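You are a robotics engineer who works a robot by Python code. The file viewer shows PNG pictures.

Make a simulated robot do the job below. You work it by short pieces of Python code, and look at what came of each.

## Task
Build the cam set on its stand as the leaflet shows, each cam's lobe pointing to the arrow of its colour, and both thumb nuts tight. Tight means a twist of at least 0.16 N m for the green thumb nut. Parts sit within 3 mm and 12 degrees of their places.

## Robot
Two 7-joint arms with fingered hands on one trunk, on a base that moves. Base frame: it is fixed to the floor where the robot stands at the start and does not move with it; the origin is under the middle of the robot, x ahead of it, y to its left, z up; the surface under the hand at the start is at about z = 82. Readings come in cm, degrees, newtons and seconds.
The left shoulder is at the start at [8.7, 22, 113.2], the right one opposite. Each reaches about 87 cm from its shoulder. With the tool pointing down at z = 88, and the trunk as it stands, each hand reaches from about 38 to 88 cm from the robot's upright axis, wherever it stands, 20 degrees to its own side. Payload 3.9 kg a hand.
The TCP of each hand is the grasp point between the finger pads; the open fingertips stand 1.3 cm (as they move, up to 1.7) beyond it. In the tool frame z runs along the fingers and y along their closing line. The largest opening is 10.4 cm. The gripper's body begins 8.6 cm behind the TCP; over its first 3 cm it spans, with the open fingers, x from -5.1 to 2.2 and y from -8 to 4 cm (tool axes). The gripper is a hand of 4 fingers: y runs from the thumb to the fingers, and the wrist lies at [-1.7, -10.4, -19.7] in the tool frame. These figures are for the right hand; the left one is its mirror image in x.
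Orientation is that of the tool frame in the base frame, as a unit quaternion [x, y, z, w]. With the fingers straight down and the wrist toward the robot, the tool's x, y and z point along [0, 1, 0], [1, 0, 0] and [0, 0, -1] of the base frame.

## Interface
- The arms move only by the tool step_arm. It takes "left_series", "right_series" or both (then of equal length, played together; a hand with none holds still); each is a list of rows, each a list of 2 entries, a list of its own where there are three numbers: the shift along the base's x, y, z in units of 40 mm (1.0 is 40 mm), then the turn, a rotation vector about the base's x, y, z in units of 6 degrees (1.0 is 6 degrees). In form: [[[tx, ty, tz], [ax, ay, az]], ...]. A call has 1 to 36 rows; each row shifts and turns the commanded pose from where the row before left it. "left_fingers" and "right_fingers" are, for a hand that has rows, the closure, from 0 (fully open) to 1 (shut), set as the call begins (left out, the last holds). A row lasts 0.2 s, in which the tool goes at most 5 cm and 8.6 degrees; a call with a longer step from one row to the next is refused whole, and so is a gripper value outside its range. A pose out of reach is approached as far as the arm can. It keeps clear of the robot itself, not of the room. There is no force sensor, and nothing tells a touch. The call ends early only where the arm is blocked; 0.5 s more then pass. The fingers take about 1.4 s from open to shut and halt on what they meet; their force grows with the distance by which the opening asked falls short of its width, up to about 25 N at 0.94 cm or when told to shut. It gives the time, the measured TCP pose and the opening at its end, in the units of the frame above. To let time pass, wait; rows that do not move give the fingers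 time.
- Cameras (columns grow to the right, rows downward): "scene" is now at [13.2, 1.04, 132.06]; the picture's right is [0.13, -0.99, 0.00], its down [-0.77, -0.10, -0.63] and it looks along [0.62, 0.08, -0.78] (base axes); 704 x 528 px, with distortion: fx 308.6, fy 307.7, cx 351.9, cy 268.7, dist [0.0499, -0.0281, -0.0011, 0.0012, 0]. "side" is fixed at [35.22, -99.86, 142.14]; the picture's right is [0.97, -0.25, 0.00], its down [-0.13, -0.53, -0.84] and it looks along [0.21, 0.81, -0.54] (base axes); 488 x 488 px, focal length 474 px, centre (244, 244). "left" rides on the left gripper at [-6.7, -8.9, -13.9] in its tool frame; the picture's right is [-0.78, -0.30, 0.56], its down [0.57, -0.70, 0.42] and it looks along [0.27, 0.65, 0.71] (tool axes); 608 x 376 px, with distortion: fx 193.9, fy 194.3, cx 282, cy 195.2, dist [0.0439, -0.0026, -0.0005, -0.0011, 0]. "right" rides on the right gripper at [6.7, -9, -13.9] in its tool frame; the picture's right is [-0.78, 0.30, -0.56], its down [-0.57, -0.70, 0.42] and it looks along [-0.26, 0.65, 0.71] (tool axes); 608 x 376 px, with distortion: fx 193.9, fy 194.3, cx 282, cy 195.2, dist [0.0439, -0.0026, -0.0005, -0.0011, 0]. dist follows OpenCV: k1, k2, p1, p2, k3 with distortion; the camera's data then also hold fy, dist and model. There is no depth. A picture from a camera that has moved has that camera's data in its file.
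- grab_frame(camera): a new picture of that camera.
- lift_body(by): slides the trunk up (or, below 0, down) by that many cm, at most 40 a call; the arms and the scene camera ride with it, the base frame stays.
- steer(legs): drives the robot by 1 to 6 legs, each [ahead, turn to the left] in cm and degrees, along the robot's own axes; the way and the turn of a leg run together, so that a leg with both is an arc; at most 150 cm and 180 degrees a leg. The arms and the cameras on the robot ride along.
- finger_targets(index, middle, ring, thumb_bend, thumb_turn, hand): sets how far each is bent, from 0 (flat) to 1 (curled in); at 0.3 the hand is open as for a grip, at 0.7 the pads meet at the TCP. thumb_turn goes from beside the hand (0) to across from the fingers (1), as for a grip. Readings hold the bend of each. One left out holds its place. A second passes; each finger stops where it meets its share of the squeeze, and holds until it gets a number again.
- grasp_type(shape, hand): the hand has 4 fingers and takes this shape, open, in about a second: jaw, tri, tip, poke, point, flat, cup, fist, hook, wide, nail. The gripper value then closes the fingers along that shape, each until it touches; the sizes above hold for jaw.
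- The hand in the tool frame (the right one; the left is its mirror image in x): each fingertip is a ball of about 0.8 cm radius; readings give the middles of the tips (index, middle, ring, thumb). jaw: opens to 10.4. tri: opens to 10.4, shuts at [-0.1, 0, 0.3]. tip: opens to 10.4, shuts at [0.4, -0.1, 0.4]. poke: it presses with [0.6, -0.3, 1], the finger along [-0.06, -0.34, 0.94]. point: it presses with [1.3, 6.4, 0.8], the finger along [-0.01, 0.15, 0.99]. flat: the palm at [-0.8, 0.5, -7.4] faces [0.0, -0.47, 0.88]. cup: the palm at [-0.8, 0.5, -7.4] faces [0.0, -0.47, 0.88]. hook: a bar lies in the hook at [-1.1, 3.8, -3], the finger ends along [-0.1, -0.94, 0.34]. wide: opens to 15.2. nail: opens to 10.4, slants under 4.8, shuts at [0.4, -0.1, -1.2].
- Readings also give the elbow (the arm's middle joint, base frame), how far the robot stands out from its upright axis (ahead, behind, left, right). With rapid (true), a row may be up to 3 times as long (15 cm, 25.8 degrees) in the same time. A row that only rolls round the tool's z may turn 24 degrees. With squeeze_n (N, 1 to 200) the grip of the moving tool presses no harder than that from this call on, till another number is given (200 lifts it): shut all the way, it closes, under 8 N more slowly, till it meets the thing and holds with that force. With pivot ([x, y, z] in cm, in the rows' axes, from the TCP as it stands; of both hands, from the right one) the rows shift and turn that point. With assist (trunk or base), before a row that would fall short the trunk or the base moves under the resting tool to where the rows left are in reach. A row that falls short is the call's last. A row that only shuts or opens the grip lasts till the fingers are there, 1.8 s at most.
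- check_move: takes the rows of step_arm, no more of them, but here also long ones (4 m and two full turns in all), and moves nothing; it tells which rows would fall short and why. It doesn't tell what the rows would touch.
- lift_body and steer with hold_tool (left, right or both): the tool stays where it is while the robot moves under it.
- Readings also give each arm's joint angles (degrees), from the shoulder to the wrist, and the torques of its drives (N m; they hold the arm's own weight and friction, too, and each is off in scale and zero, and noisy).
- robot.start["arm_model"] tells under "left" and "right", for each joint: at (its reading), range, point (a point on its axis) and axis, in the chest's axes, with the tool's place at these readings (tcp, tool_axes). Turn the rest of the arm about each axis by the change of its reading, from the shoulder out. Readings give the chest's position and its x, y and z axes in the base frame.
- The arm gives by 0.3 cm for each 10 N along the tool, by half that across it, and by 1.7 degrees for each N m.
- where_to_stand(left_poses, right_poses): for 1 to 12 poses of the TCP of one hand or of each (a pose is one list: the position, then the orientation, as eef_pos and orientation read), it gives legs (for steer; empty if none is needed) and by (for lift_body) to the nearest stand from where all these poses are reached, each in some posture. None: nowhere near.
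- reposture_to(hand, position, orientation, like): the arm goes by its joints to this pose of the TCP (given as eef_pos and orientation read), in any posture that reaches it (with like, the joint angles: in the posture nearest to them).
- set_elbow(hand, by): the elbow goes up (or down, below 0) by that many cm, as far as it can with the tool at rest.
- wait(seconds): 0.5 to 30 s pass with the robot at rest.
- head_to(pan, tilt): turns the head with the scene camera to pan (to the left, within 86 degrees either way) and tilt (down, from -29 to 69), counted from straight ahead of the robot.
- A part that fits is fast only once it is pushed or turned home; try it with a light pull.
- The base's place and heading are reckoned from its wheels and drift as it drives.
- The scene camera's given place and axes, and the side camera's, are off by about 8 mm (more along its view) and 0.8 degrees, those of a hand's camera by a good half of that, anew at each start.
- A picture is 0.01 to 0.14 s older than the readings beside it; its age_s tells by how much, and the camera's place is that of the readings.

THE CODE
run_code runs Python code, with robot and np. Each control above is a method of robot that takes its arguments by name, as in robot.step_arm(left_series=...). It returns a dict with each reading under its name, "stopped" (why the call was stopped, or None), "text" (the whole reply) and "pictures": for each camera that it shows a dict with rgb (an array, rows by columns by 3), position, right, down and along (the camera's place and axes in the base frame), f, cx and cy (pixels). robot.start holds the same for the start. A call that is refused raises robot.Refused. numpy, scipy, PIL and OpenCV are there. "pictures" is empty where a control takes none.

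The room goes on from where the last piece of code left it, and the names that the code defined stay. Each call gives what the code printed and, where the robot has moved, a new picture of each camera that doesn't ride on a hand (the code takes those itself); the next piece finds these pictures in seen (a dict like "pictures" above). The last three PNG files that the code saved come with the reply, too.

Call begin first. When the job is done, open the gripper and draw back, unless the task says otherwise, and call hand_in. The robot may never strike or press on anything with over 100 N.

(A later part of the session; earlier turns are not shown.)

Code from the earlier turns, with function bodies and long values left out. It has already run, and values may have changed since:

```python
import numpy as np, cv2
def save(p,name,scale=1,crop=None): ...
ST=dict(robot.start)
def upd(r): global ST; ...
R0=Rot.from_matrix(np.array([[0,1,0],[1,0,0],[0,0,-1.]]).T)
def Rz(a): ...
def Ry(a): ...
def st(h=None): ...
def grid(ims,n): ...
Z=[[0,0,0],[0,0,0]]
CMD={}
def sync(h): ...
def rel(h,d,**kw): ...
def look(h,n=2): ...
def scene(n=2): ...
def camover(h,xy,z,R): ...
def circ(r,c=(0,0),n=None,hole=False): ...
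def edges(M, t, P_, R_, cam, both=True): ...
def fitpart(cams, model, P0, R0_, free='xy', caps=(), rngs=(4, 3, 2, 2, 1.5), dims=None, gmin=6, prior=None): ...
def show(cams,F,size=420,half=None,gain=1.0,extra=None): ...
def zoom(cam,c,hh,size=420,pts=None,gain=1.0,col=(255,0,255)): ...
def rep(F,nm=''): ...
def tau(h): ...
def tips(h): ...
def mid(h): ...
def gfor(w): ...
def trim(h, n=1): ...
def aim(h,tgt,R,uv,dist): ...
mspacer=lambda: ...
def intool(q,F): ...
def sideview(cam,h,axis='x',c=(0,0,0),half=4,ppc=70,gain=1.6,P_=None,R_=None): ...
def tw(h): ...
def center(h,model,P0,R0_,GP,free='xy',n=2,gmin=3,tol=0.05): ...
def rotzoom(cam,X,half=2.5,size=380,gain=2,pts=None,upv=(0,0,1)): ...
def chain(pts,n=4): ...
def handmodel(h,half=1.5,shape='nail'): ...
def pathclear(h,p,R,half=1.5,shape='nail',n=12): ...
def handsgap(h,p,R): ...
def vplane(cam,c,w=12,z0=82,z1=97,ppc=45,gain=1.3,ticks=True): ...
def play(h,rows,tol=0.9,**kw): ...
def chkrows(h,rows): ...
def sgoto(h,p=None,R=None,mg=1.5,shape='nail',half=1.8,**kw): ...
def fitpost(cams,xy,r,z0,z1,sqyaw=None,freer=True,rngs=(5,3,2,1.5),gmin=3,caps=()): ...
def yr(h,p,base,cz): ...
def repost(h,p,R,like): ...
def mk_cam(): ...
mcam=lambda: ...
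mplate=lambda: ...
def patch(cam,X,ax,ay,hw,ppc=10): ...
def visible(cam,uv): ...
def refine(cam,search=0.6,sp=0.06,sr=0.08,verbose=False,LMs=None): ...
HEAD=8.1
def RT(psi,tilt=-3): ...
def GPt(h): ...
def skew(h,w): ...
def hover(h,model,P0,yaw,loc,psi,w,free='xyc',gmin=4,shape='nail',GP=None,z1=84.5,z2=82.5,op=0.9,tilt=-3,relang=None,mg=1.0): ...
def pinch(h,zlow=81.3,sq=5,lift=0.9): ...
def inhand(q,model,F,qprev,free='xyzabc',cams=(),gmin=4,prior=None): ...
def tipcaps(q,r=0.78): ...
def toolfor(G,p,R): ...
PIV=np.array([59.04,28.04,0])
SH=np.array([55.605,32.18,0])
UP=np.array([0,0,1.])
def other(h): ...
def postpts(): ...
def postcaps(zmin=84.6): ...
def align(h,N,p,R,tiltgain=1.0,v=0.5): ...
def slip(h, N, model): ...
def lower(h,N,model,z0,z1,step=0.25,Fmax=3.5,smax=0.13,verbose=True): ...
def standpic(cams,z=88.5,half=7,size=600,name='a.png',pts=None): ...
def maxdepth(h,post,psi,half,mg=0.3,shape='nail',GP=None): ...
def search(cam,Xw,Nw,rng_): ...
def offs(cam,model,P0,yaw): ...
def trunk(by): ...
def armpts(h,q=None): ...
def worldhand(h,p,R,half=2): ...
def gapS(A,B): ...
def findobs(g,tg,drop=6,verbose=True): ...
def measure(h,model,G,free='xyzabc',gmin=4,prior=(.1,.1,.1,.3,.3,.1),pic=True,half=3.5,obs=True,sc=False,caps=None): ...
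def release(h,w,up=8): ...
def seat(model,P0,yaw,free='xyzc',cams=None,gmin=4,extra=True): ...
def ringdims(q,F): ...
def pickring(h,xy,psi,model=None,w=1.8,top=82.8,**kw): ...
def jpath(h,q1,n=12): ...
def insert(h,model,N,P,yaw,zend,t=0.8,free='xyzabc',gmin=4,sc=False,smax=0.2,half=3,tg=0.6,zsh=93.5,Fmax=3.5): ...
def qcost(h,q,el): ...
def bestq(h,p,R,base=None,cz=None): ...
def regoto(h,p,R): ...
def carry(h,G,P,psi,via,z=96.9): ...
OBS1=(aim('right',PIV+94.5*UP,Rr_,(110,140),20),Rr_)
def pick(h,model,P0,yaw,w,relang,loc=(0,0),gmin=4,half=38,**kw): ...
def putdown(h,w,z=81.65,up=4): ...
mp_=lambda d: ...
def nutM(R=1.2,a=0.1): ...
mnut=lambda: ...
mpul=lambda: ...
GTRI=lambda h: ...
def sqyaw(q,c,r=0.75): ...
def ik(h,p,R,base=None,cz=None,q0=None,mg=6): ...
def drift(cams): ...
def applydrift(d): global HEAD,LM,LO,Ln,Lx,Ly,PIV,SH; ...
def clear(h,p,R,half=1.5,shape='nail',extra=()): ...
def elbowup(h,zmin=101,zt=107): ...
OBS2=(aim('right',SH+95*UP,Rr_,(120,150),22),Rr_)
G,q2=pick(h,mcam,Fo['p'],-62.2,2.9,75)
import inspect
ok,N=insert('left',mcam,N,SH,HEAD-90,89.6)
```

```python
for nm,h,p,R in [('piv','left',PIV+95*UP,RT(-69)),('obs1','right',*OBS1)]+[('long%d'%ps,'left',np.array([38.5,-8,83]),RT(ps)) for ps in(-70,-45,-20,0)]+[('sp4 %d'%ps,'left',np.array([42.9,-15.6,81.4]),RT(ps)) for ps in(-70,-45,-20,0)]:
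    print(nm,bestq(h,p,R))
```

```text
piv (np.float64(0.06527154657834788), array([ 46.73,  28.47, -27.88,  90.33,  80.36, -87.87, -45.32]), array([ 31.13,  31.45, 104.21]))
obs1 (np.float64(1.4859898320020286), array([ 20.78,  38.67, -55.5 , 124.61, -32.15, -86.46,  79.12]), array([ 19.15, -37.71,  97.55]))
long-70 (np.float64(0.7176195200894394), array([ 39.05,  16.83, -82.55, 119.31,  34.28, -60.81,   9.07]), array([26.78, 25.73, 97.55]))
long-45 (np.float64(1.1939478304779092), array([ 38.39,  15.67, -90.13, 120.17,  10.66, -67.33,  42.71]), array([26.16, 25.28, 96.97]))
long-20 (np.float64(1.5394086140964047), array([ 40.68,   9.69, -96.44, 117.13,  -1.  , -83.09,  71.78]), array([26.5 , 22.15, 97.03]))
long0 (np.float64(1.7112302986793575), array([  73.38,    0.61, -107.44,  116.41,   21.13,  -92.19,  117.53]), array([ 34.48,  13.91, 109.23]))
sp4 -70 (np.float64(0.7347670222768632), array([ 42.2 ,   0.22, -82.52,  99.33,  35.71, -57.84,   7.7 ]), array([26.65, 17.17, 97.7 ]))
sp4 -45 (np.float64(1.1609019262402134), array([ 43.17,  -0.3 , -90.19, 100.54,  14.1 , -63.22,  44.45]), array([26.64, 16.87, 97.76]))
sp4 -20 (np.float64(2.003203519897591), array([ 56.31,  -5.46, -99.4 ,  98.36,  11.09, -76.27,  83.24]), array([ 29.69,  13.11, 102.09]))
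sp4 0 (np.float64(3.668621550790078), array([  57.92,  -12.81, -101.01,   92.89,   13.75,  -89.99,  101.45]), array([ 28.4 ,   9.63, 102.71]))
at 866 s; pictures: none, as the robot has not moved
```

```python
sgoto('right',OBS2[0]+[0,-6,3],OBS2[1],v=2);sgoto('right',np.array([76,-14,103.]),Rz(35)*Ry(-25)*R0,v=2.5);st()
sgoto('left',[52,24,102],RT(-25),v=2.5);sgoto('left',[44,6,98],RT(-55),v=2.5);st()
print(handsgap('left',np.array([38.5,-8,88]),RT(-60)))
```

```text
left [55.89 32.21 97.55] [0.68 0.73 0.01 0.03] w 3.77 q [45.3, 57.7, -50.0, 123.0, 42.7, -68.4, 50.9] elb [13.81, 50.21, 110.57]
right [ 76.19 -14.   102.95] [0.45 0.86 0.19 0.1 ] w 3.84 q [-55.3, 99.6, 32.4, 116.7, 30.9, -7.6, 65.0] elb [33.84, -43.48, 125.39]
base [8.07, 0.52, 25.1] chest [8.0, 0.1, 119.35] t 869.9
left [43.99  5.91 97.95] [0.95 0.3  0.01 0.02] w 3.77 q [55.0, 42.2, -62.6, 138.0, 57.5, -65.4, 21.5] elb [21.71, 45.59, 109.0]
right [ 76.17 -13.98 102.93] [0.45 0.86 0.19 0.1 ] w 3.84 q [-55.9, 99.6, 33.2, 116.9, 31.3, -7.8, 64.6] elb [33.89, -43.73, 125.51]
base [8.07, 0.52, 25.1] chest [8.16, 0.14, 119.11] t 873.9
19.80406969911965
at 874 s; pictures: scene, side
```

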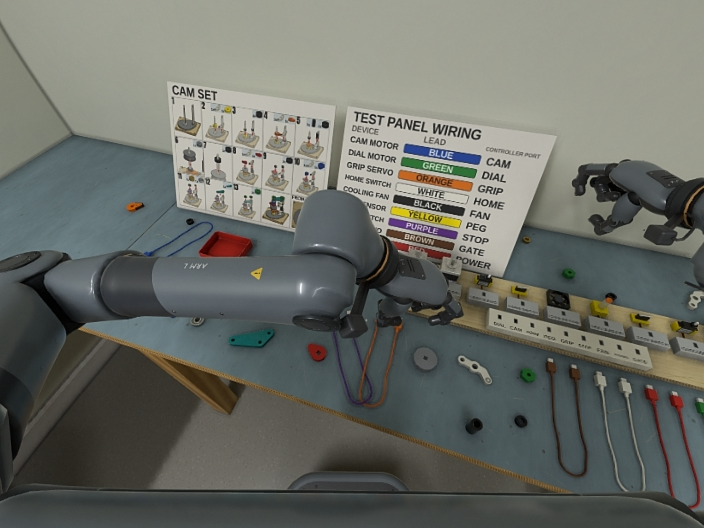

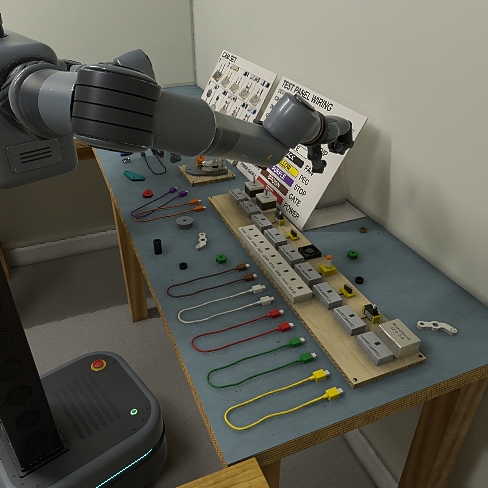

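```python
play('left',[Z],g=gfor(2.9),squeeze_n=200)
sgoto('left',[42,-2,91],RT(-60),v=2);R=RT(-60)
sgoto('left',np.r_[(np.array([38.5,-8,0])-R.apply(GPt('left')))[:2],87.5],R,v=1.5);st()
q=look('left',3);sc=refine(scene(3))
D=fitpart([q],lambda d:(circ(d[0],n=50),d[1],False),[38.5,-8,85.2],Rz(0),'xy',caps=tipcaps(q),gmin=3,dims=(0.8,3.2),rngs=(6,4,3,2,1.5));rep(D)
save(grid([rotzoom(q,np.array([38.5,-8,84]),4,500,2),rotzoom(q,np.array([38.5,-8,84]),4,500,2,pts=D['p']+edges(D['M'],D['t'],D['p'],D['R'],q,False)[0]),rotzoom(sc,np.array([38.5,-8,84]),4,500,2,pts=D['p']+edges(D['M'],D['t'],D['p'],D['R'],sc,False)[0])],3),'a.png')
```

```text
left [39.03 -8.03 87.44] [0.97 0.26 0.01 0.03] w 2.78 q [49.0, 18.4, -84.8, 124.9, 30.3, -63.3, 29.9] elb [24.74, 35.87, 100.86]
right [ 76.17 -14.03 102.92] [0.45 0.86 0.19 0.1 ] w 3.84 q [-55.9, 99.6, 33.2, 116.9, 31.3, -7.8, 64.6] elb [33.89, -43.73, 125.51]
base [8.07, 0.52, 25.1] chest [8.17, 0.08, 119.11] t 878.2
 p [38.41 -8.47 85.2 ] yaw 0.0 up [0. 0.] dims [0.88 3.25] n 50 inl 1.00 med 0.05
at 878 s; pictures: scene, side, a.png
```

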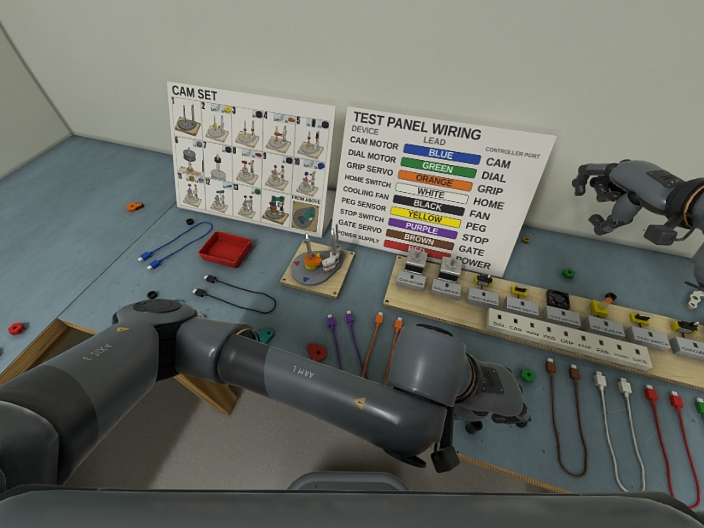

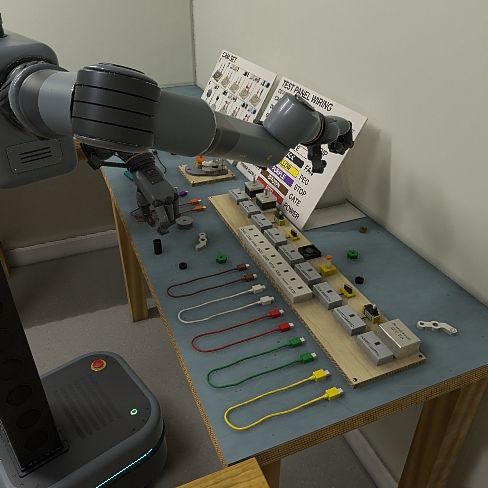

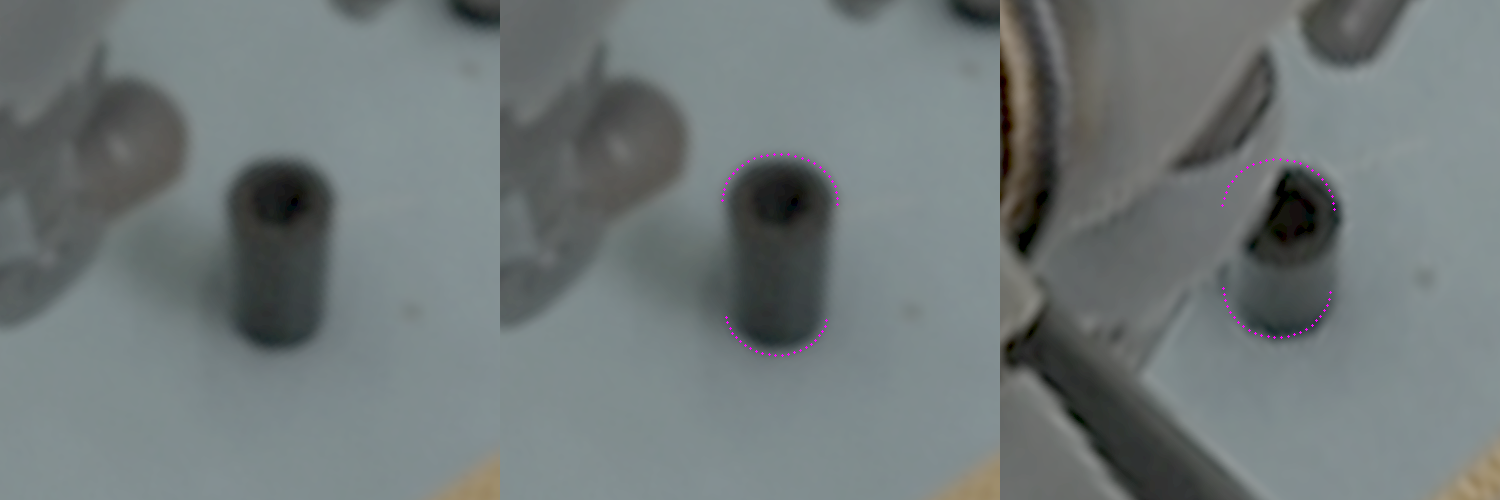

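```python
MLG=(circ(0.87,n=50),3.2,False);mlong=lambda:MLG
q,F=hover('left',mlong,[38.41,-8.47,85.2],0,(0,0),-60,1.8,free='xy',gmin=3,z1=85.6,z2=83.1,op=1.3)
print(q['tips'][[0,3]],GPt('left'),q['tR'].inv().apply(F['p']-q['tp']))
save(grid([zoom(q,(283,226),40,500,gain=2)]+show([q],F,500,40,2),2),'a.png')
```

```text
hover p [38.38 -8.53 85.2 ] yaw 0.0 up [0. 0.] dims [] n 50 inl 1.00 med 0.11
centred [ 0.04 -0.01  0.  ] p [38.43 -8.49 85.2 ] yaw 0.0 up [0. 0.] dims [] n 50 inl 0.96 med 0.15
[[-0.93  2.24 -1.07]
 [-0.1  -2.45 -1.32]] [-0.45 -0.15 -1.3 ] [-0.42 -0.08 -2.05]
at 881 s; pictures: scene, side, a.png
```

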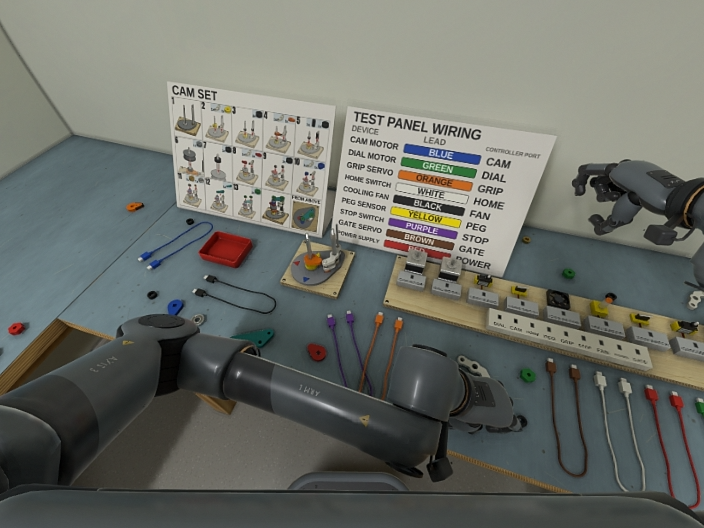

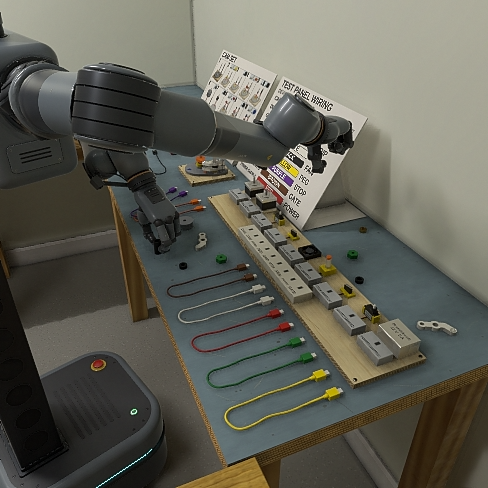

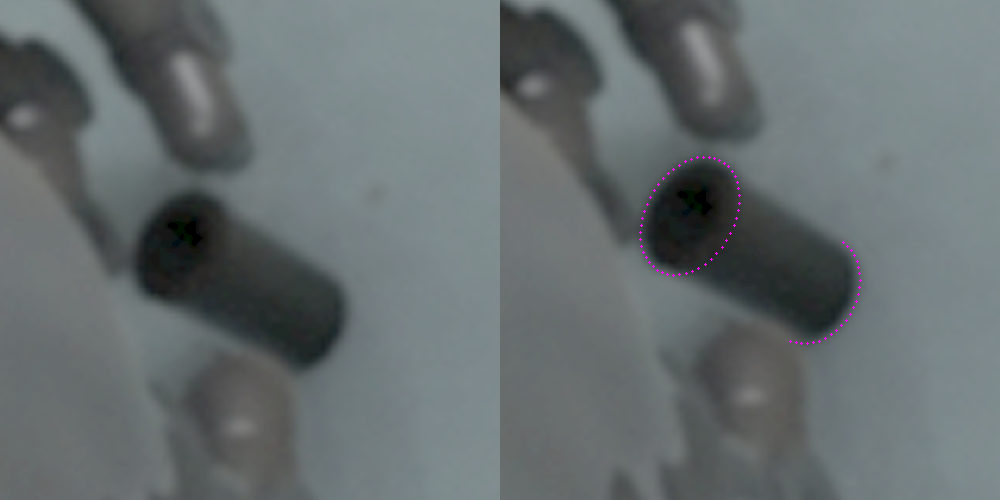

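```python
h='left';q0=look(h)
play(h,[Z],g=1,squeeze_n=5);upd(robot.wait(seconds=0.7));w1=tw(h);q1=look(h)
rel(h,[0,0,0.9],v=0.8,quiet=True);upd(robot.wait(seconds=1.0));q2=look(h,3);print(w1,tw(h))
G=inhand(q2,mlong,F,q0,'xyzab',gmin=3,prior=[.5,.5,8,.5,.5]);rep(G);print(G['tpos'],q2['tips'][[0,3]].tolist())
save(grid([zoom(x,(287,229),36,380,gain=2) for x in(q0,q1,q2)]+show([q2],G,380,36,2),4),'a.png')
```

```text
3.03 3.03
 p [38.58 -8.37 86.11] yaw 0.0 up [ 0.03 -0.02] dims [] n 45 inl 0.98 med 0.05
[-0.23 -0.12 -2.06] [[-0.79, 1.11, -1.2], [-0.02, -1.82, -1.29]]
at 885 s; pictures: scene, side, a.png
```

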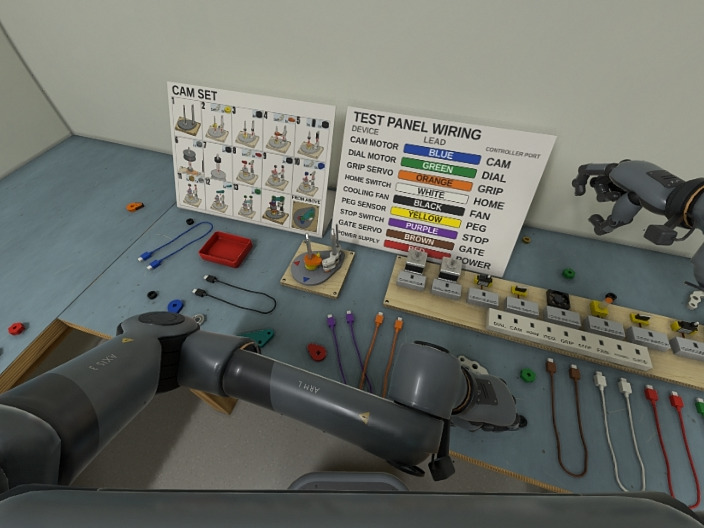

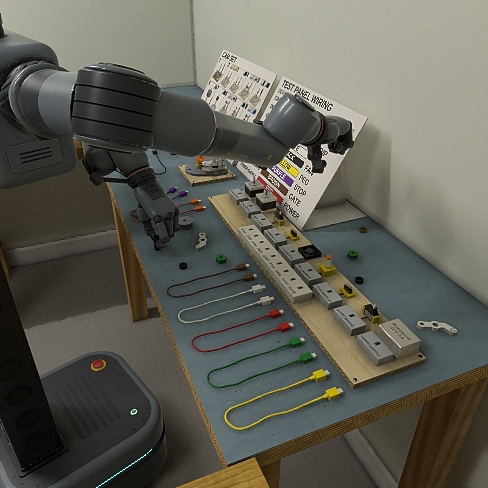

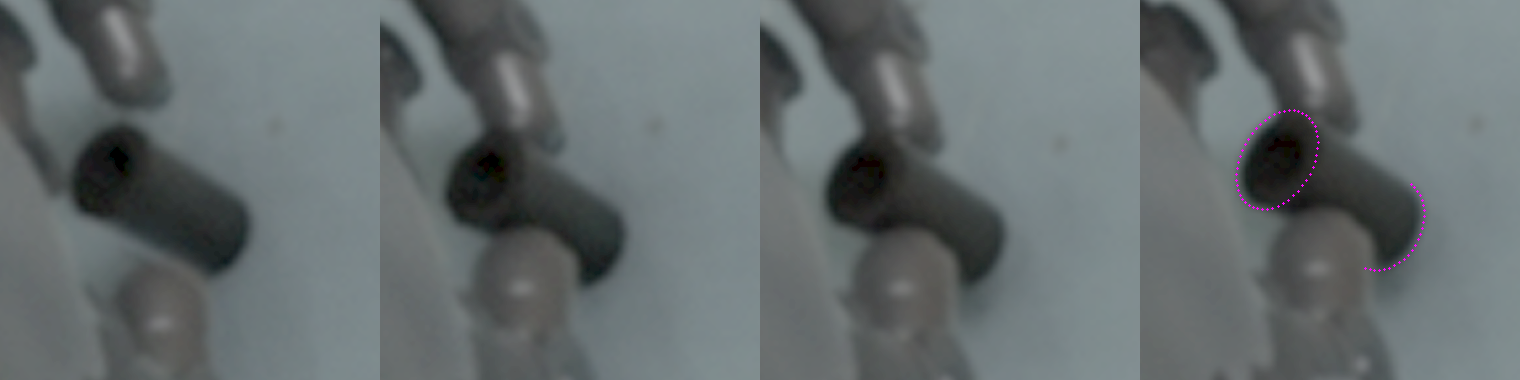

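```python
rel('left',[0,0,3],v=1);print(tw('left'))
carry('left',G,PIV,-69,via=[([43,0,92],-60),([50,14,100],-65)],z=99.3)
print(clear('right',*OBS1),handsgap('right',*OBS1))
o=findobs('right',PIV+96.5*UP); print(o and (o[0],ik('right',*o,q0=ST['right_joint angles']),bestq('right',*o)))
```

```text
3.05
[61.1, 44.9, -48.8, 91.4, 101.5, -71.7, -44.0] [22.47, 47.05, 113.14] 3.1
{'leaf': 13.95, 'shaft': 18.0, 'piv': 13.25, 'guide': 13.76, 'low': 94.76, 'wall': 25.02} 6.517414280182494
[(30, -35, 18, np.float64(1.0), 70, np.float64(6.1)), (20, -35, 18, np.float64(1.0), 64, np.float64(6.0)), (40, -35, 18, np.float64(1.0), 76, np.float64(5.6))]
(array([66.31, 16.43, 97.87]), (array([ 28.6 ,  51.44, -53.37, 121.56, -16.29, -62.06,  78.78]), np.float64(0.011256521548873919), array([ 21.61, -42.19, 103.42])), (np.float64(0.8045043908604013), array([ 18.55,  38.94, -42.35, 120.49, -18.69, -60.24,  63.82]), array([ 18.5 , -38.26,  97.7 ])))
at 894 s; pictures: scene, side
```

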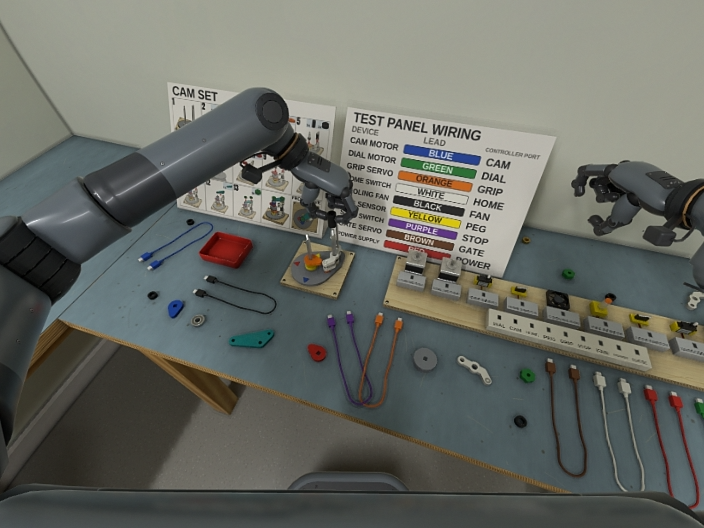

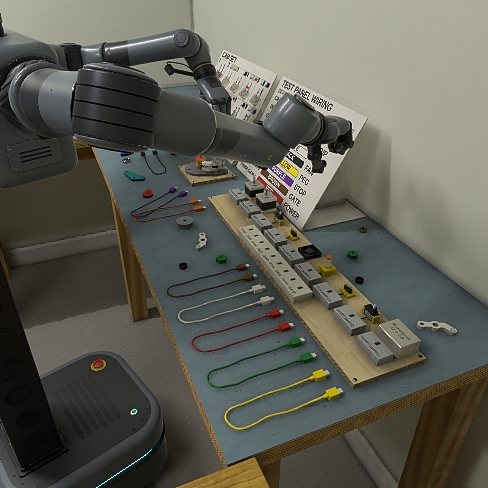

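```python
OBS3=o
upd(robot.set_elbow(hand='right',by=-12));sync('right')
sgoto('right',OBS3[0]+[0,-6,3],OBS3[1],v=2);sgoto('right',*OBS3,v=2);elbowup('right',zt=104);st()
N=measure('left',mlong,G,'xyzab',3,half=4)
```

```text
elbow right [38.91, -24.97, 95.37] -> [45.68, -28.92, 103.51] [-0.05  0.13  0.11]
left [59.29 27.76 97.34] [0.98 0.18 0.01 0.03] w 1.33 q [61.9, 45.6, -49.9, 91.5, 102.5, -70.9, -44.1] elb [22.34, 47.3, 113.27]
right [66.24 16.58 98.02] [0.48 0.83 0.26 0.15] w 3.84 q [29.0, 51.7, -53.7, 121.9, -16.1, -62.4, 79.1] elb [45.68, -28.92, 103.51]
base [8.07, 0.52, 25.1] chest [8.04, 0.1, 119.28] t 901.7
lm[7, 55] p [58.9  27.86 99.34] yaw -8.9 up [-0.02 -0.01] dims [] n 94 inl 0.88 med 0.13
   tpos [-0.29 -0.16 -2.13] cmd err [-0.11 -0.05 -0.04] gap 3.1
at 902 s; pictures: scene, side, a.png
```

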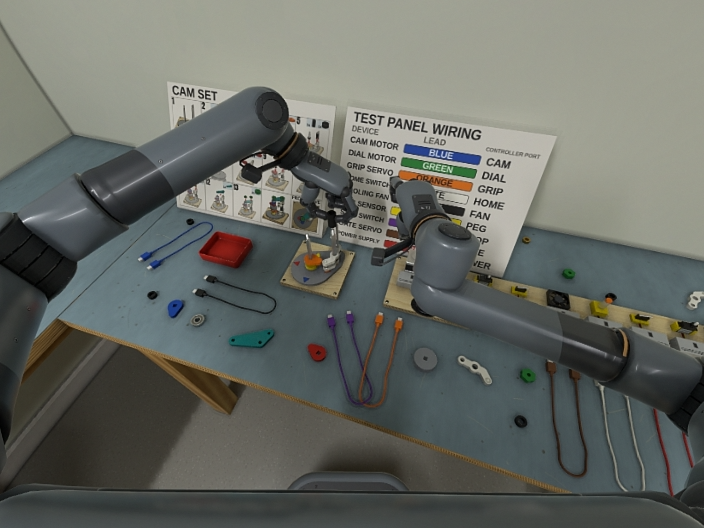

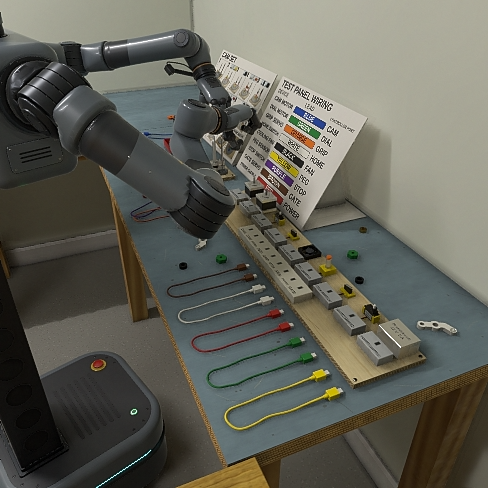

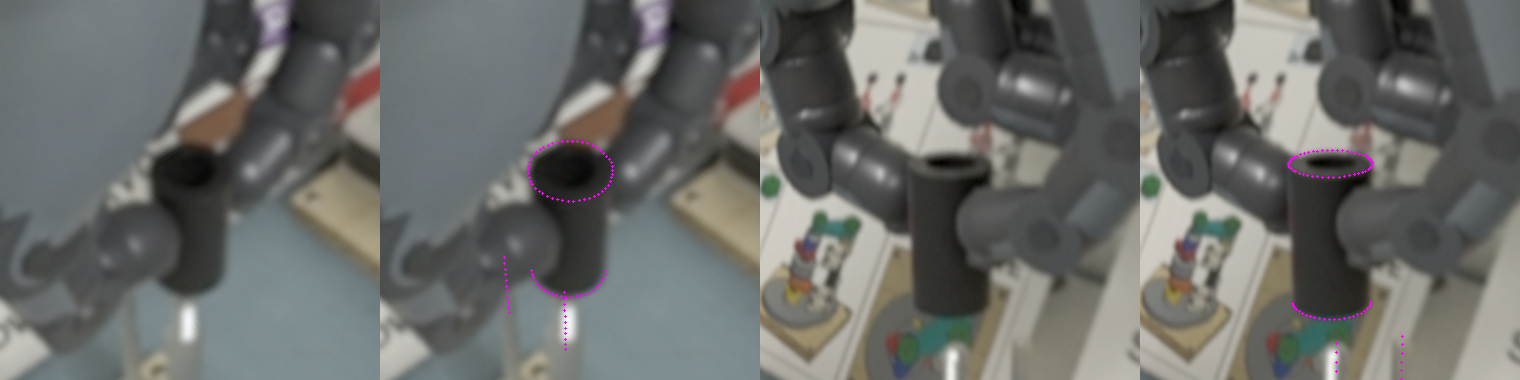

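```python
ok,N=insert('left',mlong,N,PIV,None,94.0,t=3.2,free='xyzab',gmin=3,tg=0.9,half=4)
```

```text
lm[5, 55] p [59.13 27.89 98.54] yaw -8.9 up [-0.01  0.01] dims [] n 94 inl 0.86 med 0.17
   tpos [-0.27 -0.17 -2.11] cmd err [-0.09 -0.06 -0.03] gap 3.1
lm[6, 50] p [59.15 27.86 96.77] yaw -8.8 up [ 0.03 -0.02] dims [] n 91 inl 0.86 med 0.16
   tpos [-0.25 -0.09 -2.06] cmd err [-0.1  -0.01 -0.02] gap 3.1
lm[8, 51] p [59.14 27.9  94.05] yaw -8.9 up [ 0.01 -0.01] dims [] n 74 inl 0.93 med 0.09
   tpos [-0.24 -0.12 -2.09] cmd err [-0.07 -0.03  0.01] gap 3.05
ok True z 94.0
at 914 s; pictures: scene, side, a.png
```

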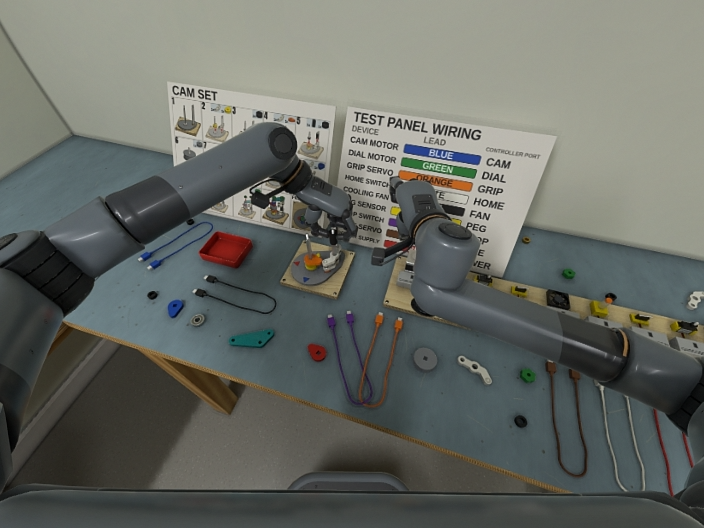

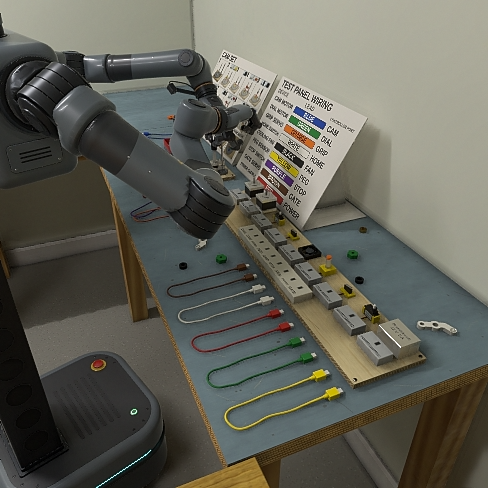

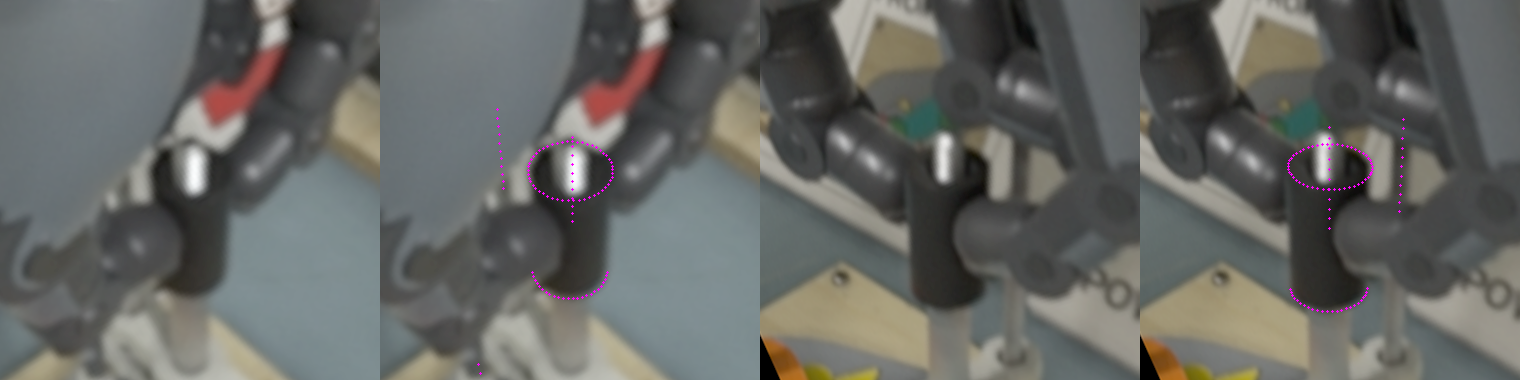

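```python
ok,z=lower('left',N,mlong,94.0,93.2,0.4,smax=0.2,verbose=True)
release('left',1.8,8)
F=seat(mlong,PIV+90.2*UP,0,'xyz',gmin=3)
```

```text
93.60 [0. 0. 0.] slip 0.02 inl 0.92
93.20 [ 2.3 -1.1 -1.8] slip 0.01 inl 0.86
open 4.35
seat p [59.06 27.88 90.21] yaw 0.0 up [0. 0.] dims [] n 121 inl 0.90 med 0.14
at 919 s; pictures: scene, side, a.png
```

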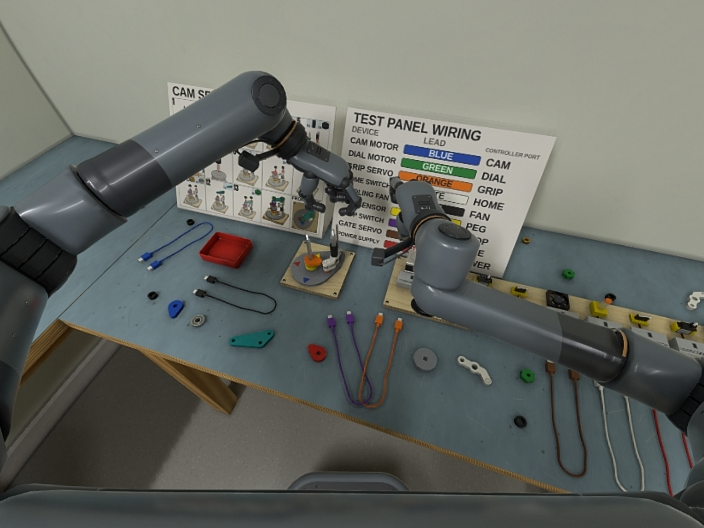

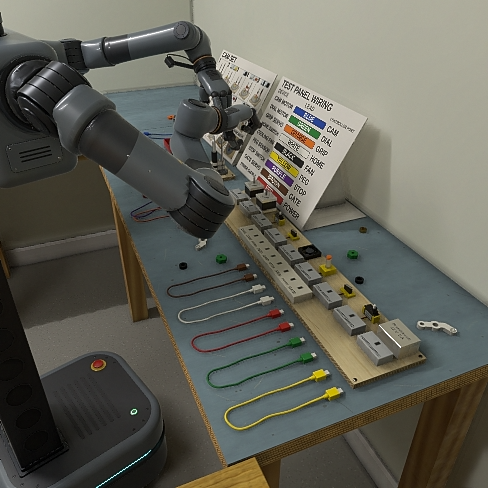

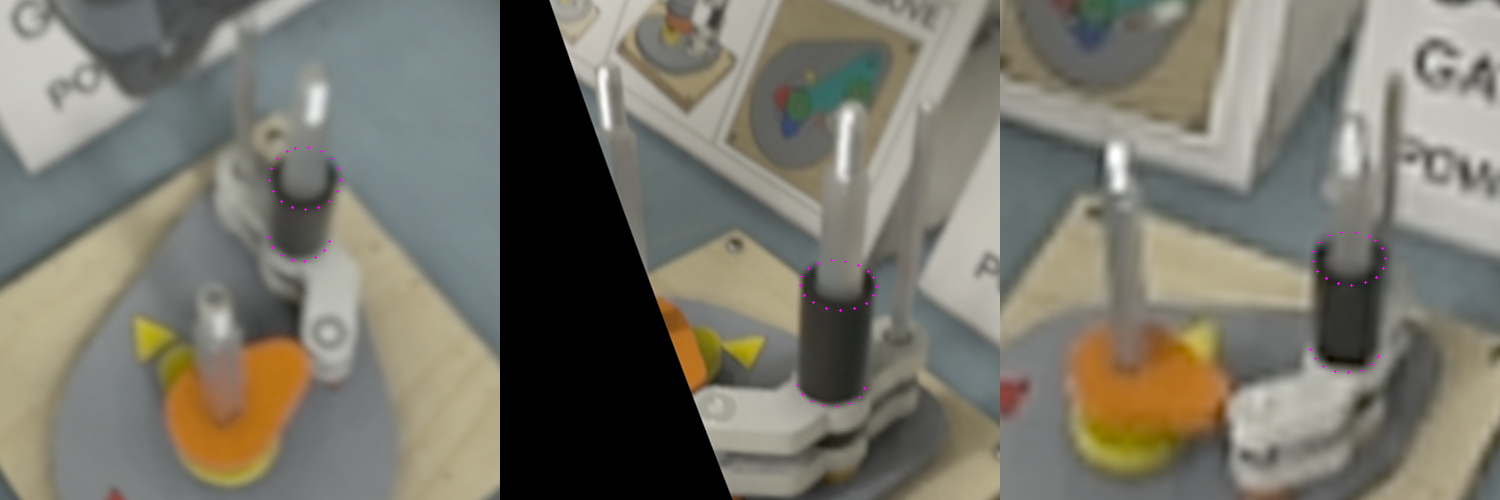

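```python
PARK2=(np.array([76,-14,103.]),Rz(35)*Ry(-25)*R0)
def parkR():
    sgoto('right',CMD['right'][0]+[0,-6,3],v=2);sgoto('right',*PARK2,v=2.5)
parkR()
sgoto('left',[50,14,100],RT(-60),v=2.5);sgoto('left',[44,-4,91],RT(-55),v=2.5);sgoto('left',[43.3,-15,88],RT(-55),v=2.5);st()
G,q2=pickring('left',(42.9,-15.6),-55)
```

```text
left [ 43.23 -14.99  87.81] [0.95 0.3  0.01 0.02] w 2.67 q [56.1, 3.3, -85.3, 108.9, 30.2, -63.4, 38.2] elb [29.0, 28.66, 102.89]
right [ 75.9  -13.94 102.99] [0.45 0.86 0.19 0.1 ] w 3.84 q [-60.1, 100.3, 35.9, 115.5, 22.9, -5.6, 73.2] elb [33.92, -43.81, 125.67]
base [8.07, 0.52, 25.1] chest [8.07, 0.08, 119.25] t 928.7
hover p [ 43.02 -15.68  82.8 ] yaw 0.0 up [0. 0.] dims [] n 50 inl 1.00 med 0.07
centred [ 0.04  0.04 -0.  ] p [ 42.91 -15.68  82.8 ] yaw 0.0 up [0. 0.] dims [] n 47 inl 0.96 med 0.15
ring R,t [0.88 0.78]
touch [-0.4  2.5  7.3] z 81.6
tip gap 2.93 3.03
 p [ 43.14 -15.57  83.37] yaw 0.1 up [ 0. -0.] dims [] n 33 inl 1.00 med 0.17
[-0.2  -0.3  -1.21] [[-0.83, 1.11, -1.26], [0.01, -1.8, -1.43]]
at 938 s; pictures: scene, side, a.png
```

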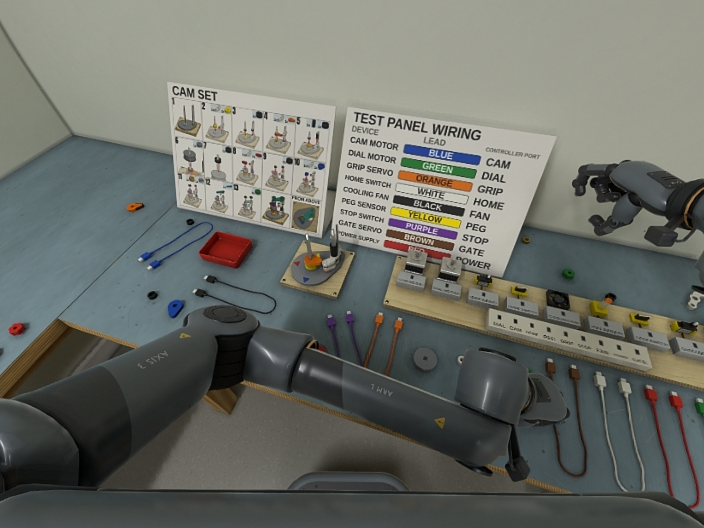

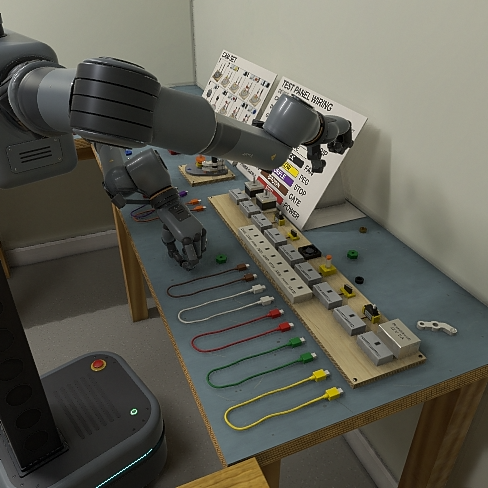

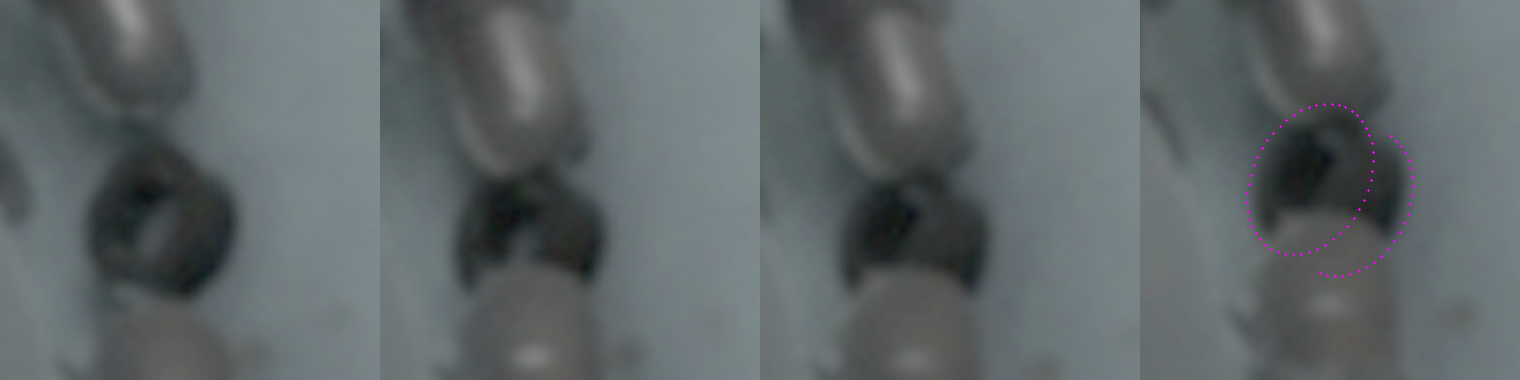

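```python
G['tpos'][2]=-1.1
rel('left',[0,0,3.5],v=0.8);print(tw('left'))
carry('left',G,SH,5,via=[([46,2,87],-45),([50,17,90],-20),([52,21,99],-5)])
def toobs(O):
    if ST['right_elbow'][2]>118: upd(robot.set_elbow(hand='right',by=112-ST['right_elbow'][2]));sync('right')
    sgoto('right',O[0]+[0,-6,3],O[1],v=2);sgoto('right',*O,v=2);elbowup('right',zt=104)
toobs(OBS2)
N=measure('left',mspacer,G,'xyzab',3)
```

```text
3.03
[47.6, 58.5, -55.1, 122.1, 40.4, -66.7, 54.0] [14.36, 50.49, 111.03] 3.03
elbow right [39.99, -25.21, 96.46] -> [45.78, -29.45, 104.26] [-0.    0.07 -0.04]
lm[58, 32] p [55.75 32.16 96.93] yaw 60.2 up [0.06 0.1 ] dims [] n 74 inl 0.89 med 0.13
   tpos [-0.09 -0.23 -1.12] cmd err [ 0.01  0.   -0.01] gap 3.03
at 958 s; pictures: scene, side, a.png
```

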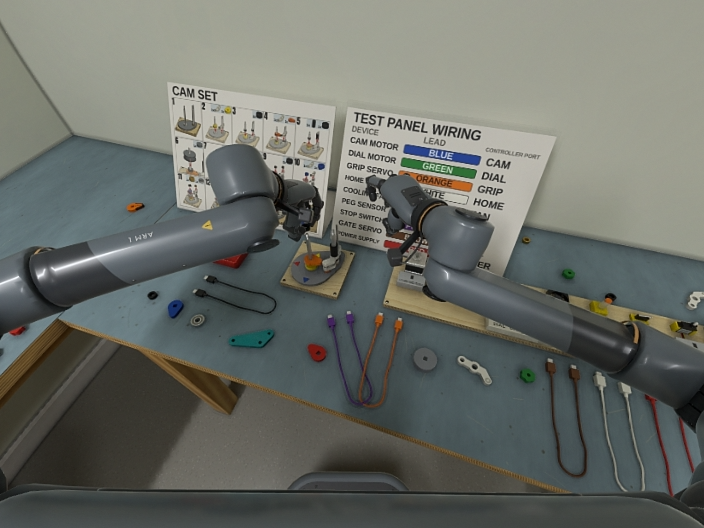

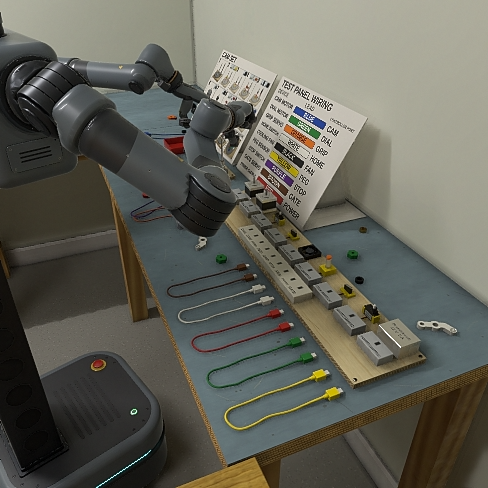

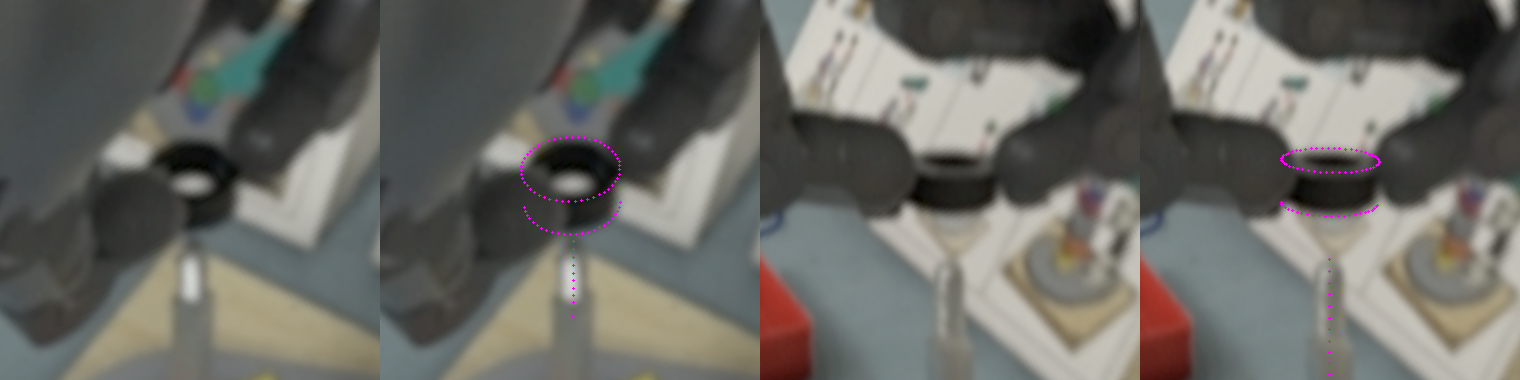

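```python
ok,N=insert('left',mspacer,N,SH,None,90.2,free='xyzab',gmin=3)
```

```text
lm[62, 30] p [55.68 32.12 96.1 ] yaw 60.3 up [0.06 0.04] dims [] n 74 inl 0.86 med 0.12
   tpos [-0.08 -0.2  -1.09] cmd err [-0.03  0.07 -0.03] gap 3.03
lm[60, 27] p [55.72 31.96 94.41] yaw 60.3 up [0.03 0.  ] dims [] n 62 inl 0.92 med 0.13
   tpos [-0.09 -0.2  -1.09] cmd err [ 0.01  0.   -0.02] gap 3.03
lm[53, 31] p [55.7  32.18 90.13] yaw 60.3 up [0.03 0.04] dims [] n 47 inl 0.98 med 0.08
   tpos [-0.04 -0.18 -1.  ] cmd err [-0.    0.11 -0.01] gap 2.78
ok True z 90.2
at 972 s; pictures: scene, side, a.png
```

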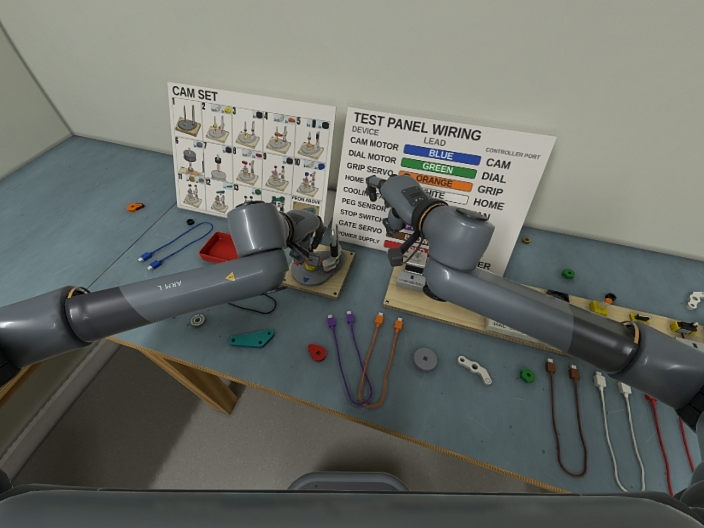

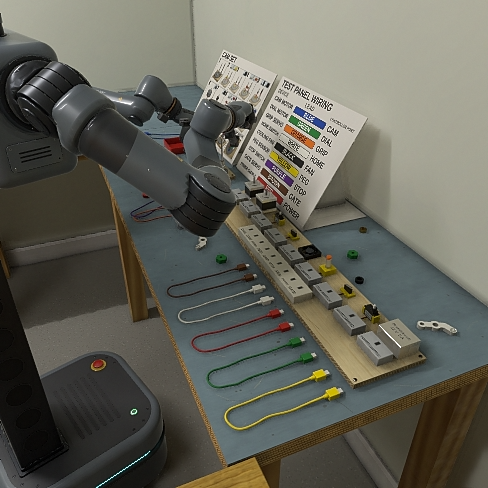

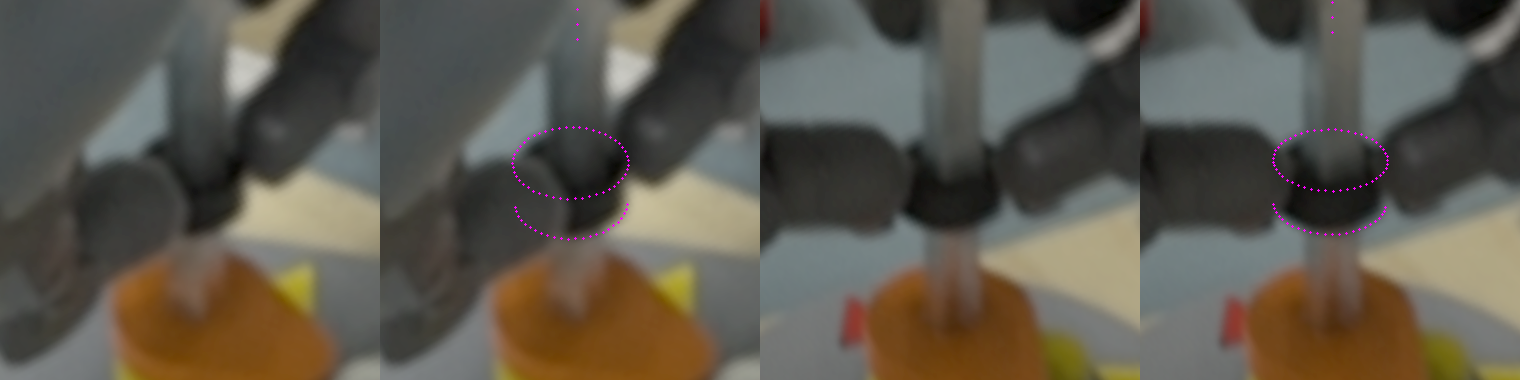

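```python
release('left',1.8,9)
F=seat(mspacer,SH+87.8*UP,0,'xyz',gmin=3)
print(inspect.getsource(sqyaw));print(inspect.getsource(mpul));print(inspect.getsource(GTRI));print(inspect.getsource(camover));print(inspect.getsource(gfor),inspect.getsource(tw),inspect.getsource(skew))
```

```text
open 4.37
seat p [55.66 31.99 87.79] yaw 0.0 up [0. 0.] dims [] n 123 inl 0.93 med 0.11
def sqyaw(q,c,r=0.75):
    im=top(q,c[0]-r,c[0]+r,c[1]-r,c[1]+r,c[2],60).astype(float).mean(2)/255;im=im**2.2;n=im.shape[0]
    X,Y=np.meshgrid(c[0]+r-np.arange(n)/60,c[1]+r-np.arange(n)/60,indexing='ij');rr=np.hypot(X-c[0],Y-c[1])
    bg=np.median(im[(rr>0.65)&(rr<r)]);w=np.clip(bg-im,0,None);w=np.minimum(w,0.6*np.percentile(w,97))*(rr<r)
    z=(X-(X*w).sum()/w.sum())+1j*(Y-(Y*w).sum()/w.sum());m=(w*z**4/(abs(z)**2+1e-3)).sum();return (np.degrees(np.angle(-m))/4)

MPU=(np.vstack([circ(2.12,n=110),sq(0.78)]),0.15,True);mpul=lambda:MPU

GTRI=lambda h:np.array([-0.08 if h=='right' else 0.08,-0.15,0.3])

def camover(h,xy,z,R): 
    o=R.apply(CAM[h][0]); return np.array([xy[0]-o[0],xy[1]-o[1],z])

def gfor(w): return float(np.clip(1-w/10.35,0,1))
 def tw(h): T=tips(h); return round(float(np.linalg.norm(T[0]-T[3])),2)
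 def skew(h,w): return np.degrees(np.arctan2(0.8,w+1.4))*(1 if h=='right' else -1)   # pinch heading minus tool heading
at 976 s; pictures: scene, side, a.png
```

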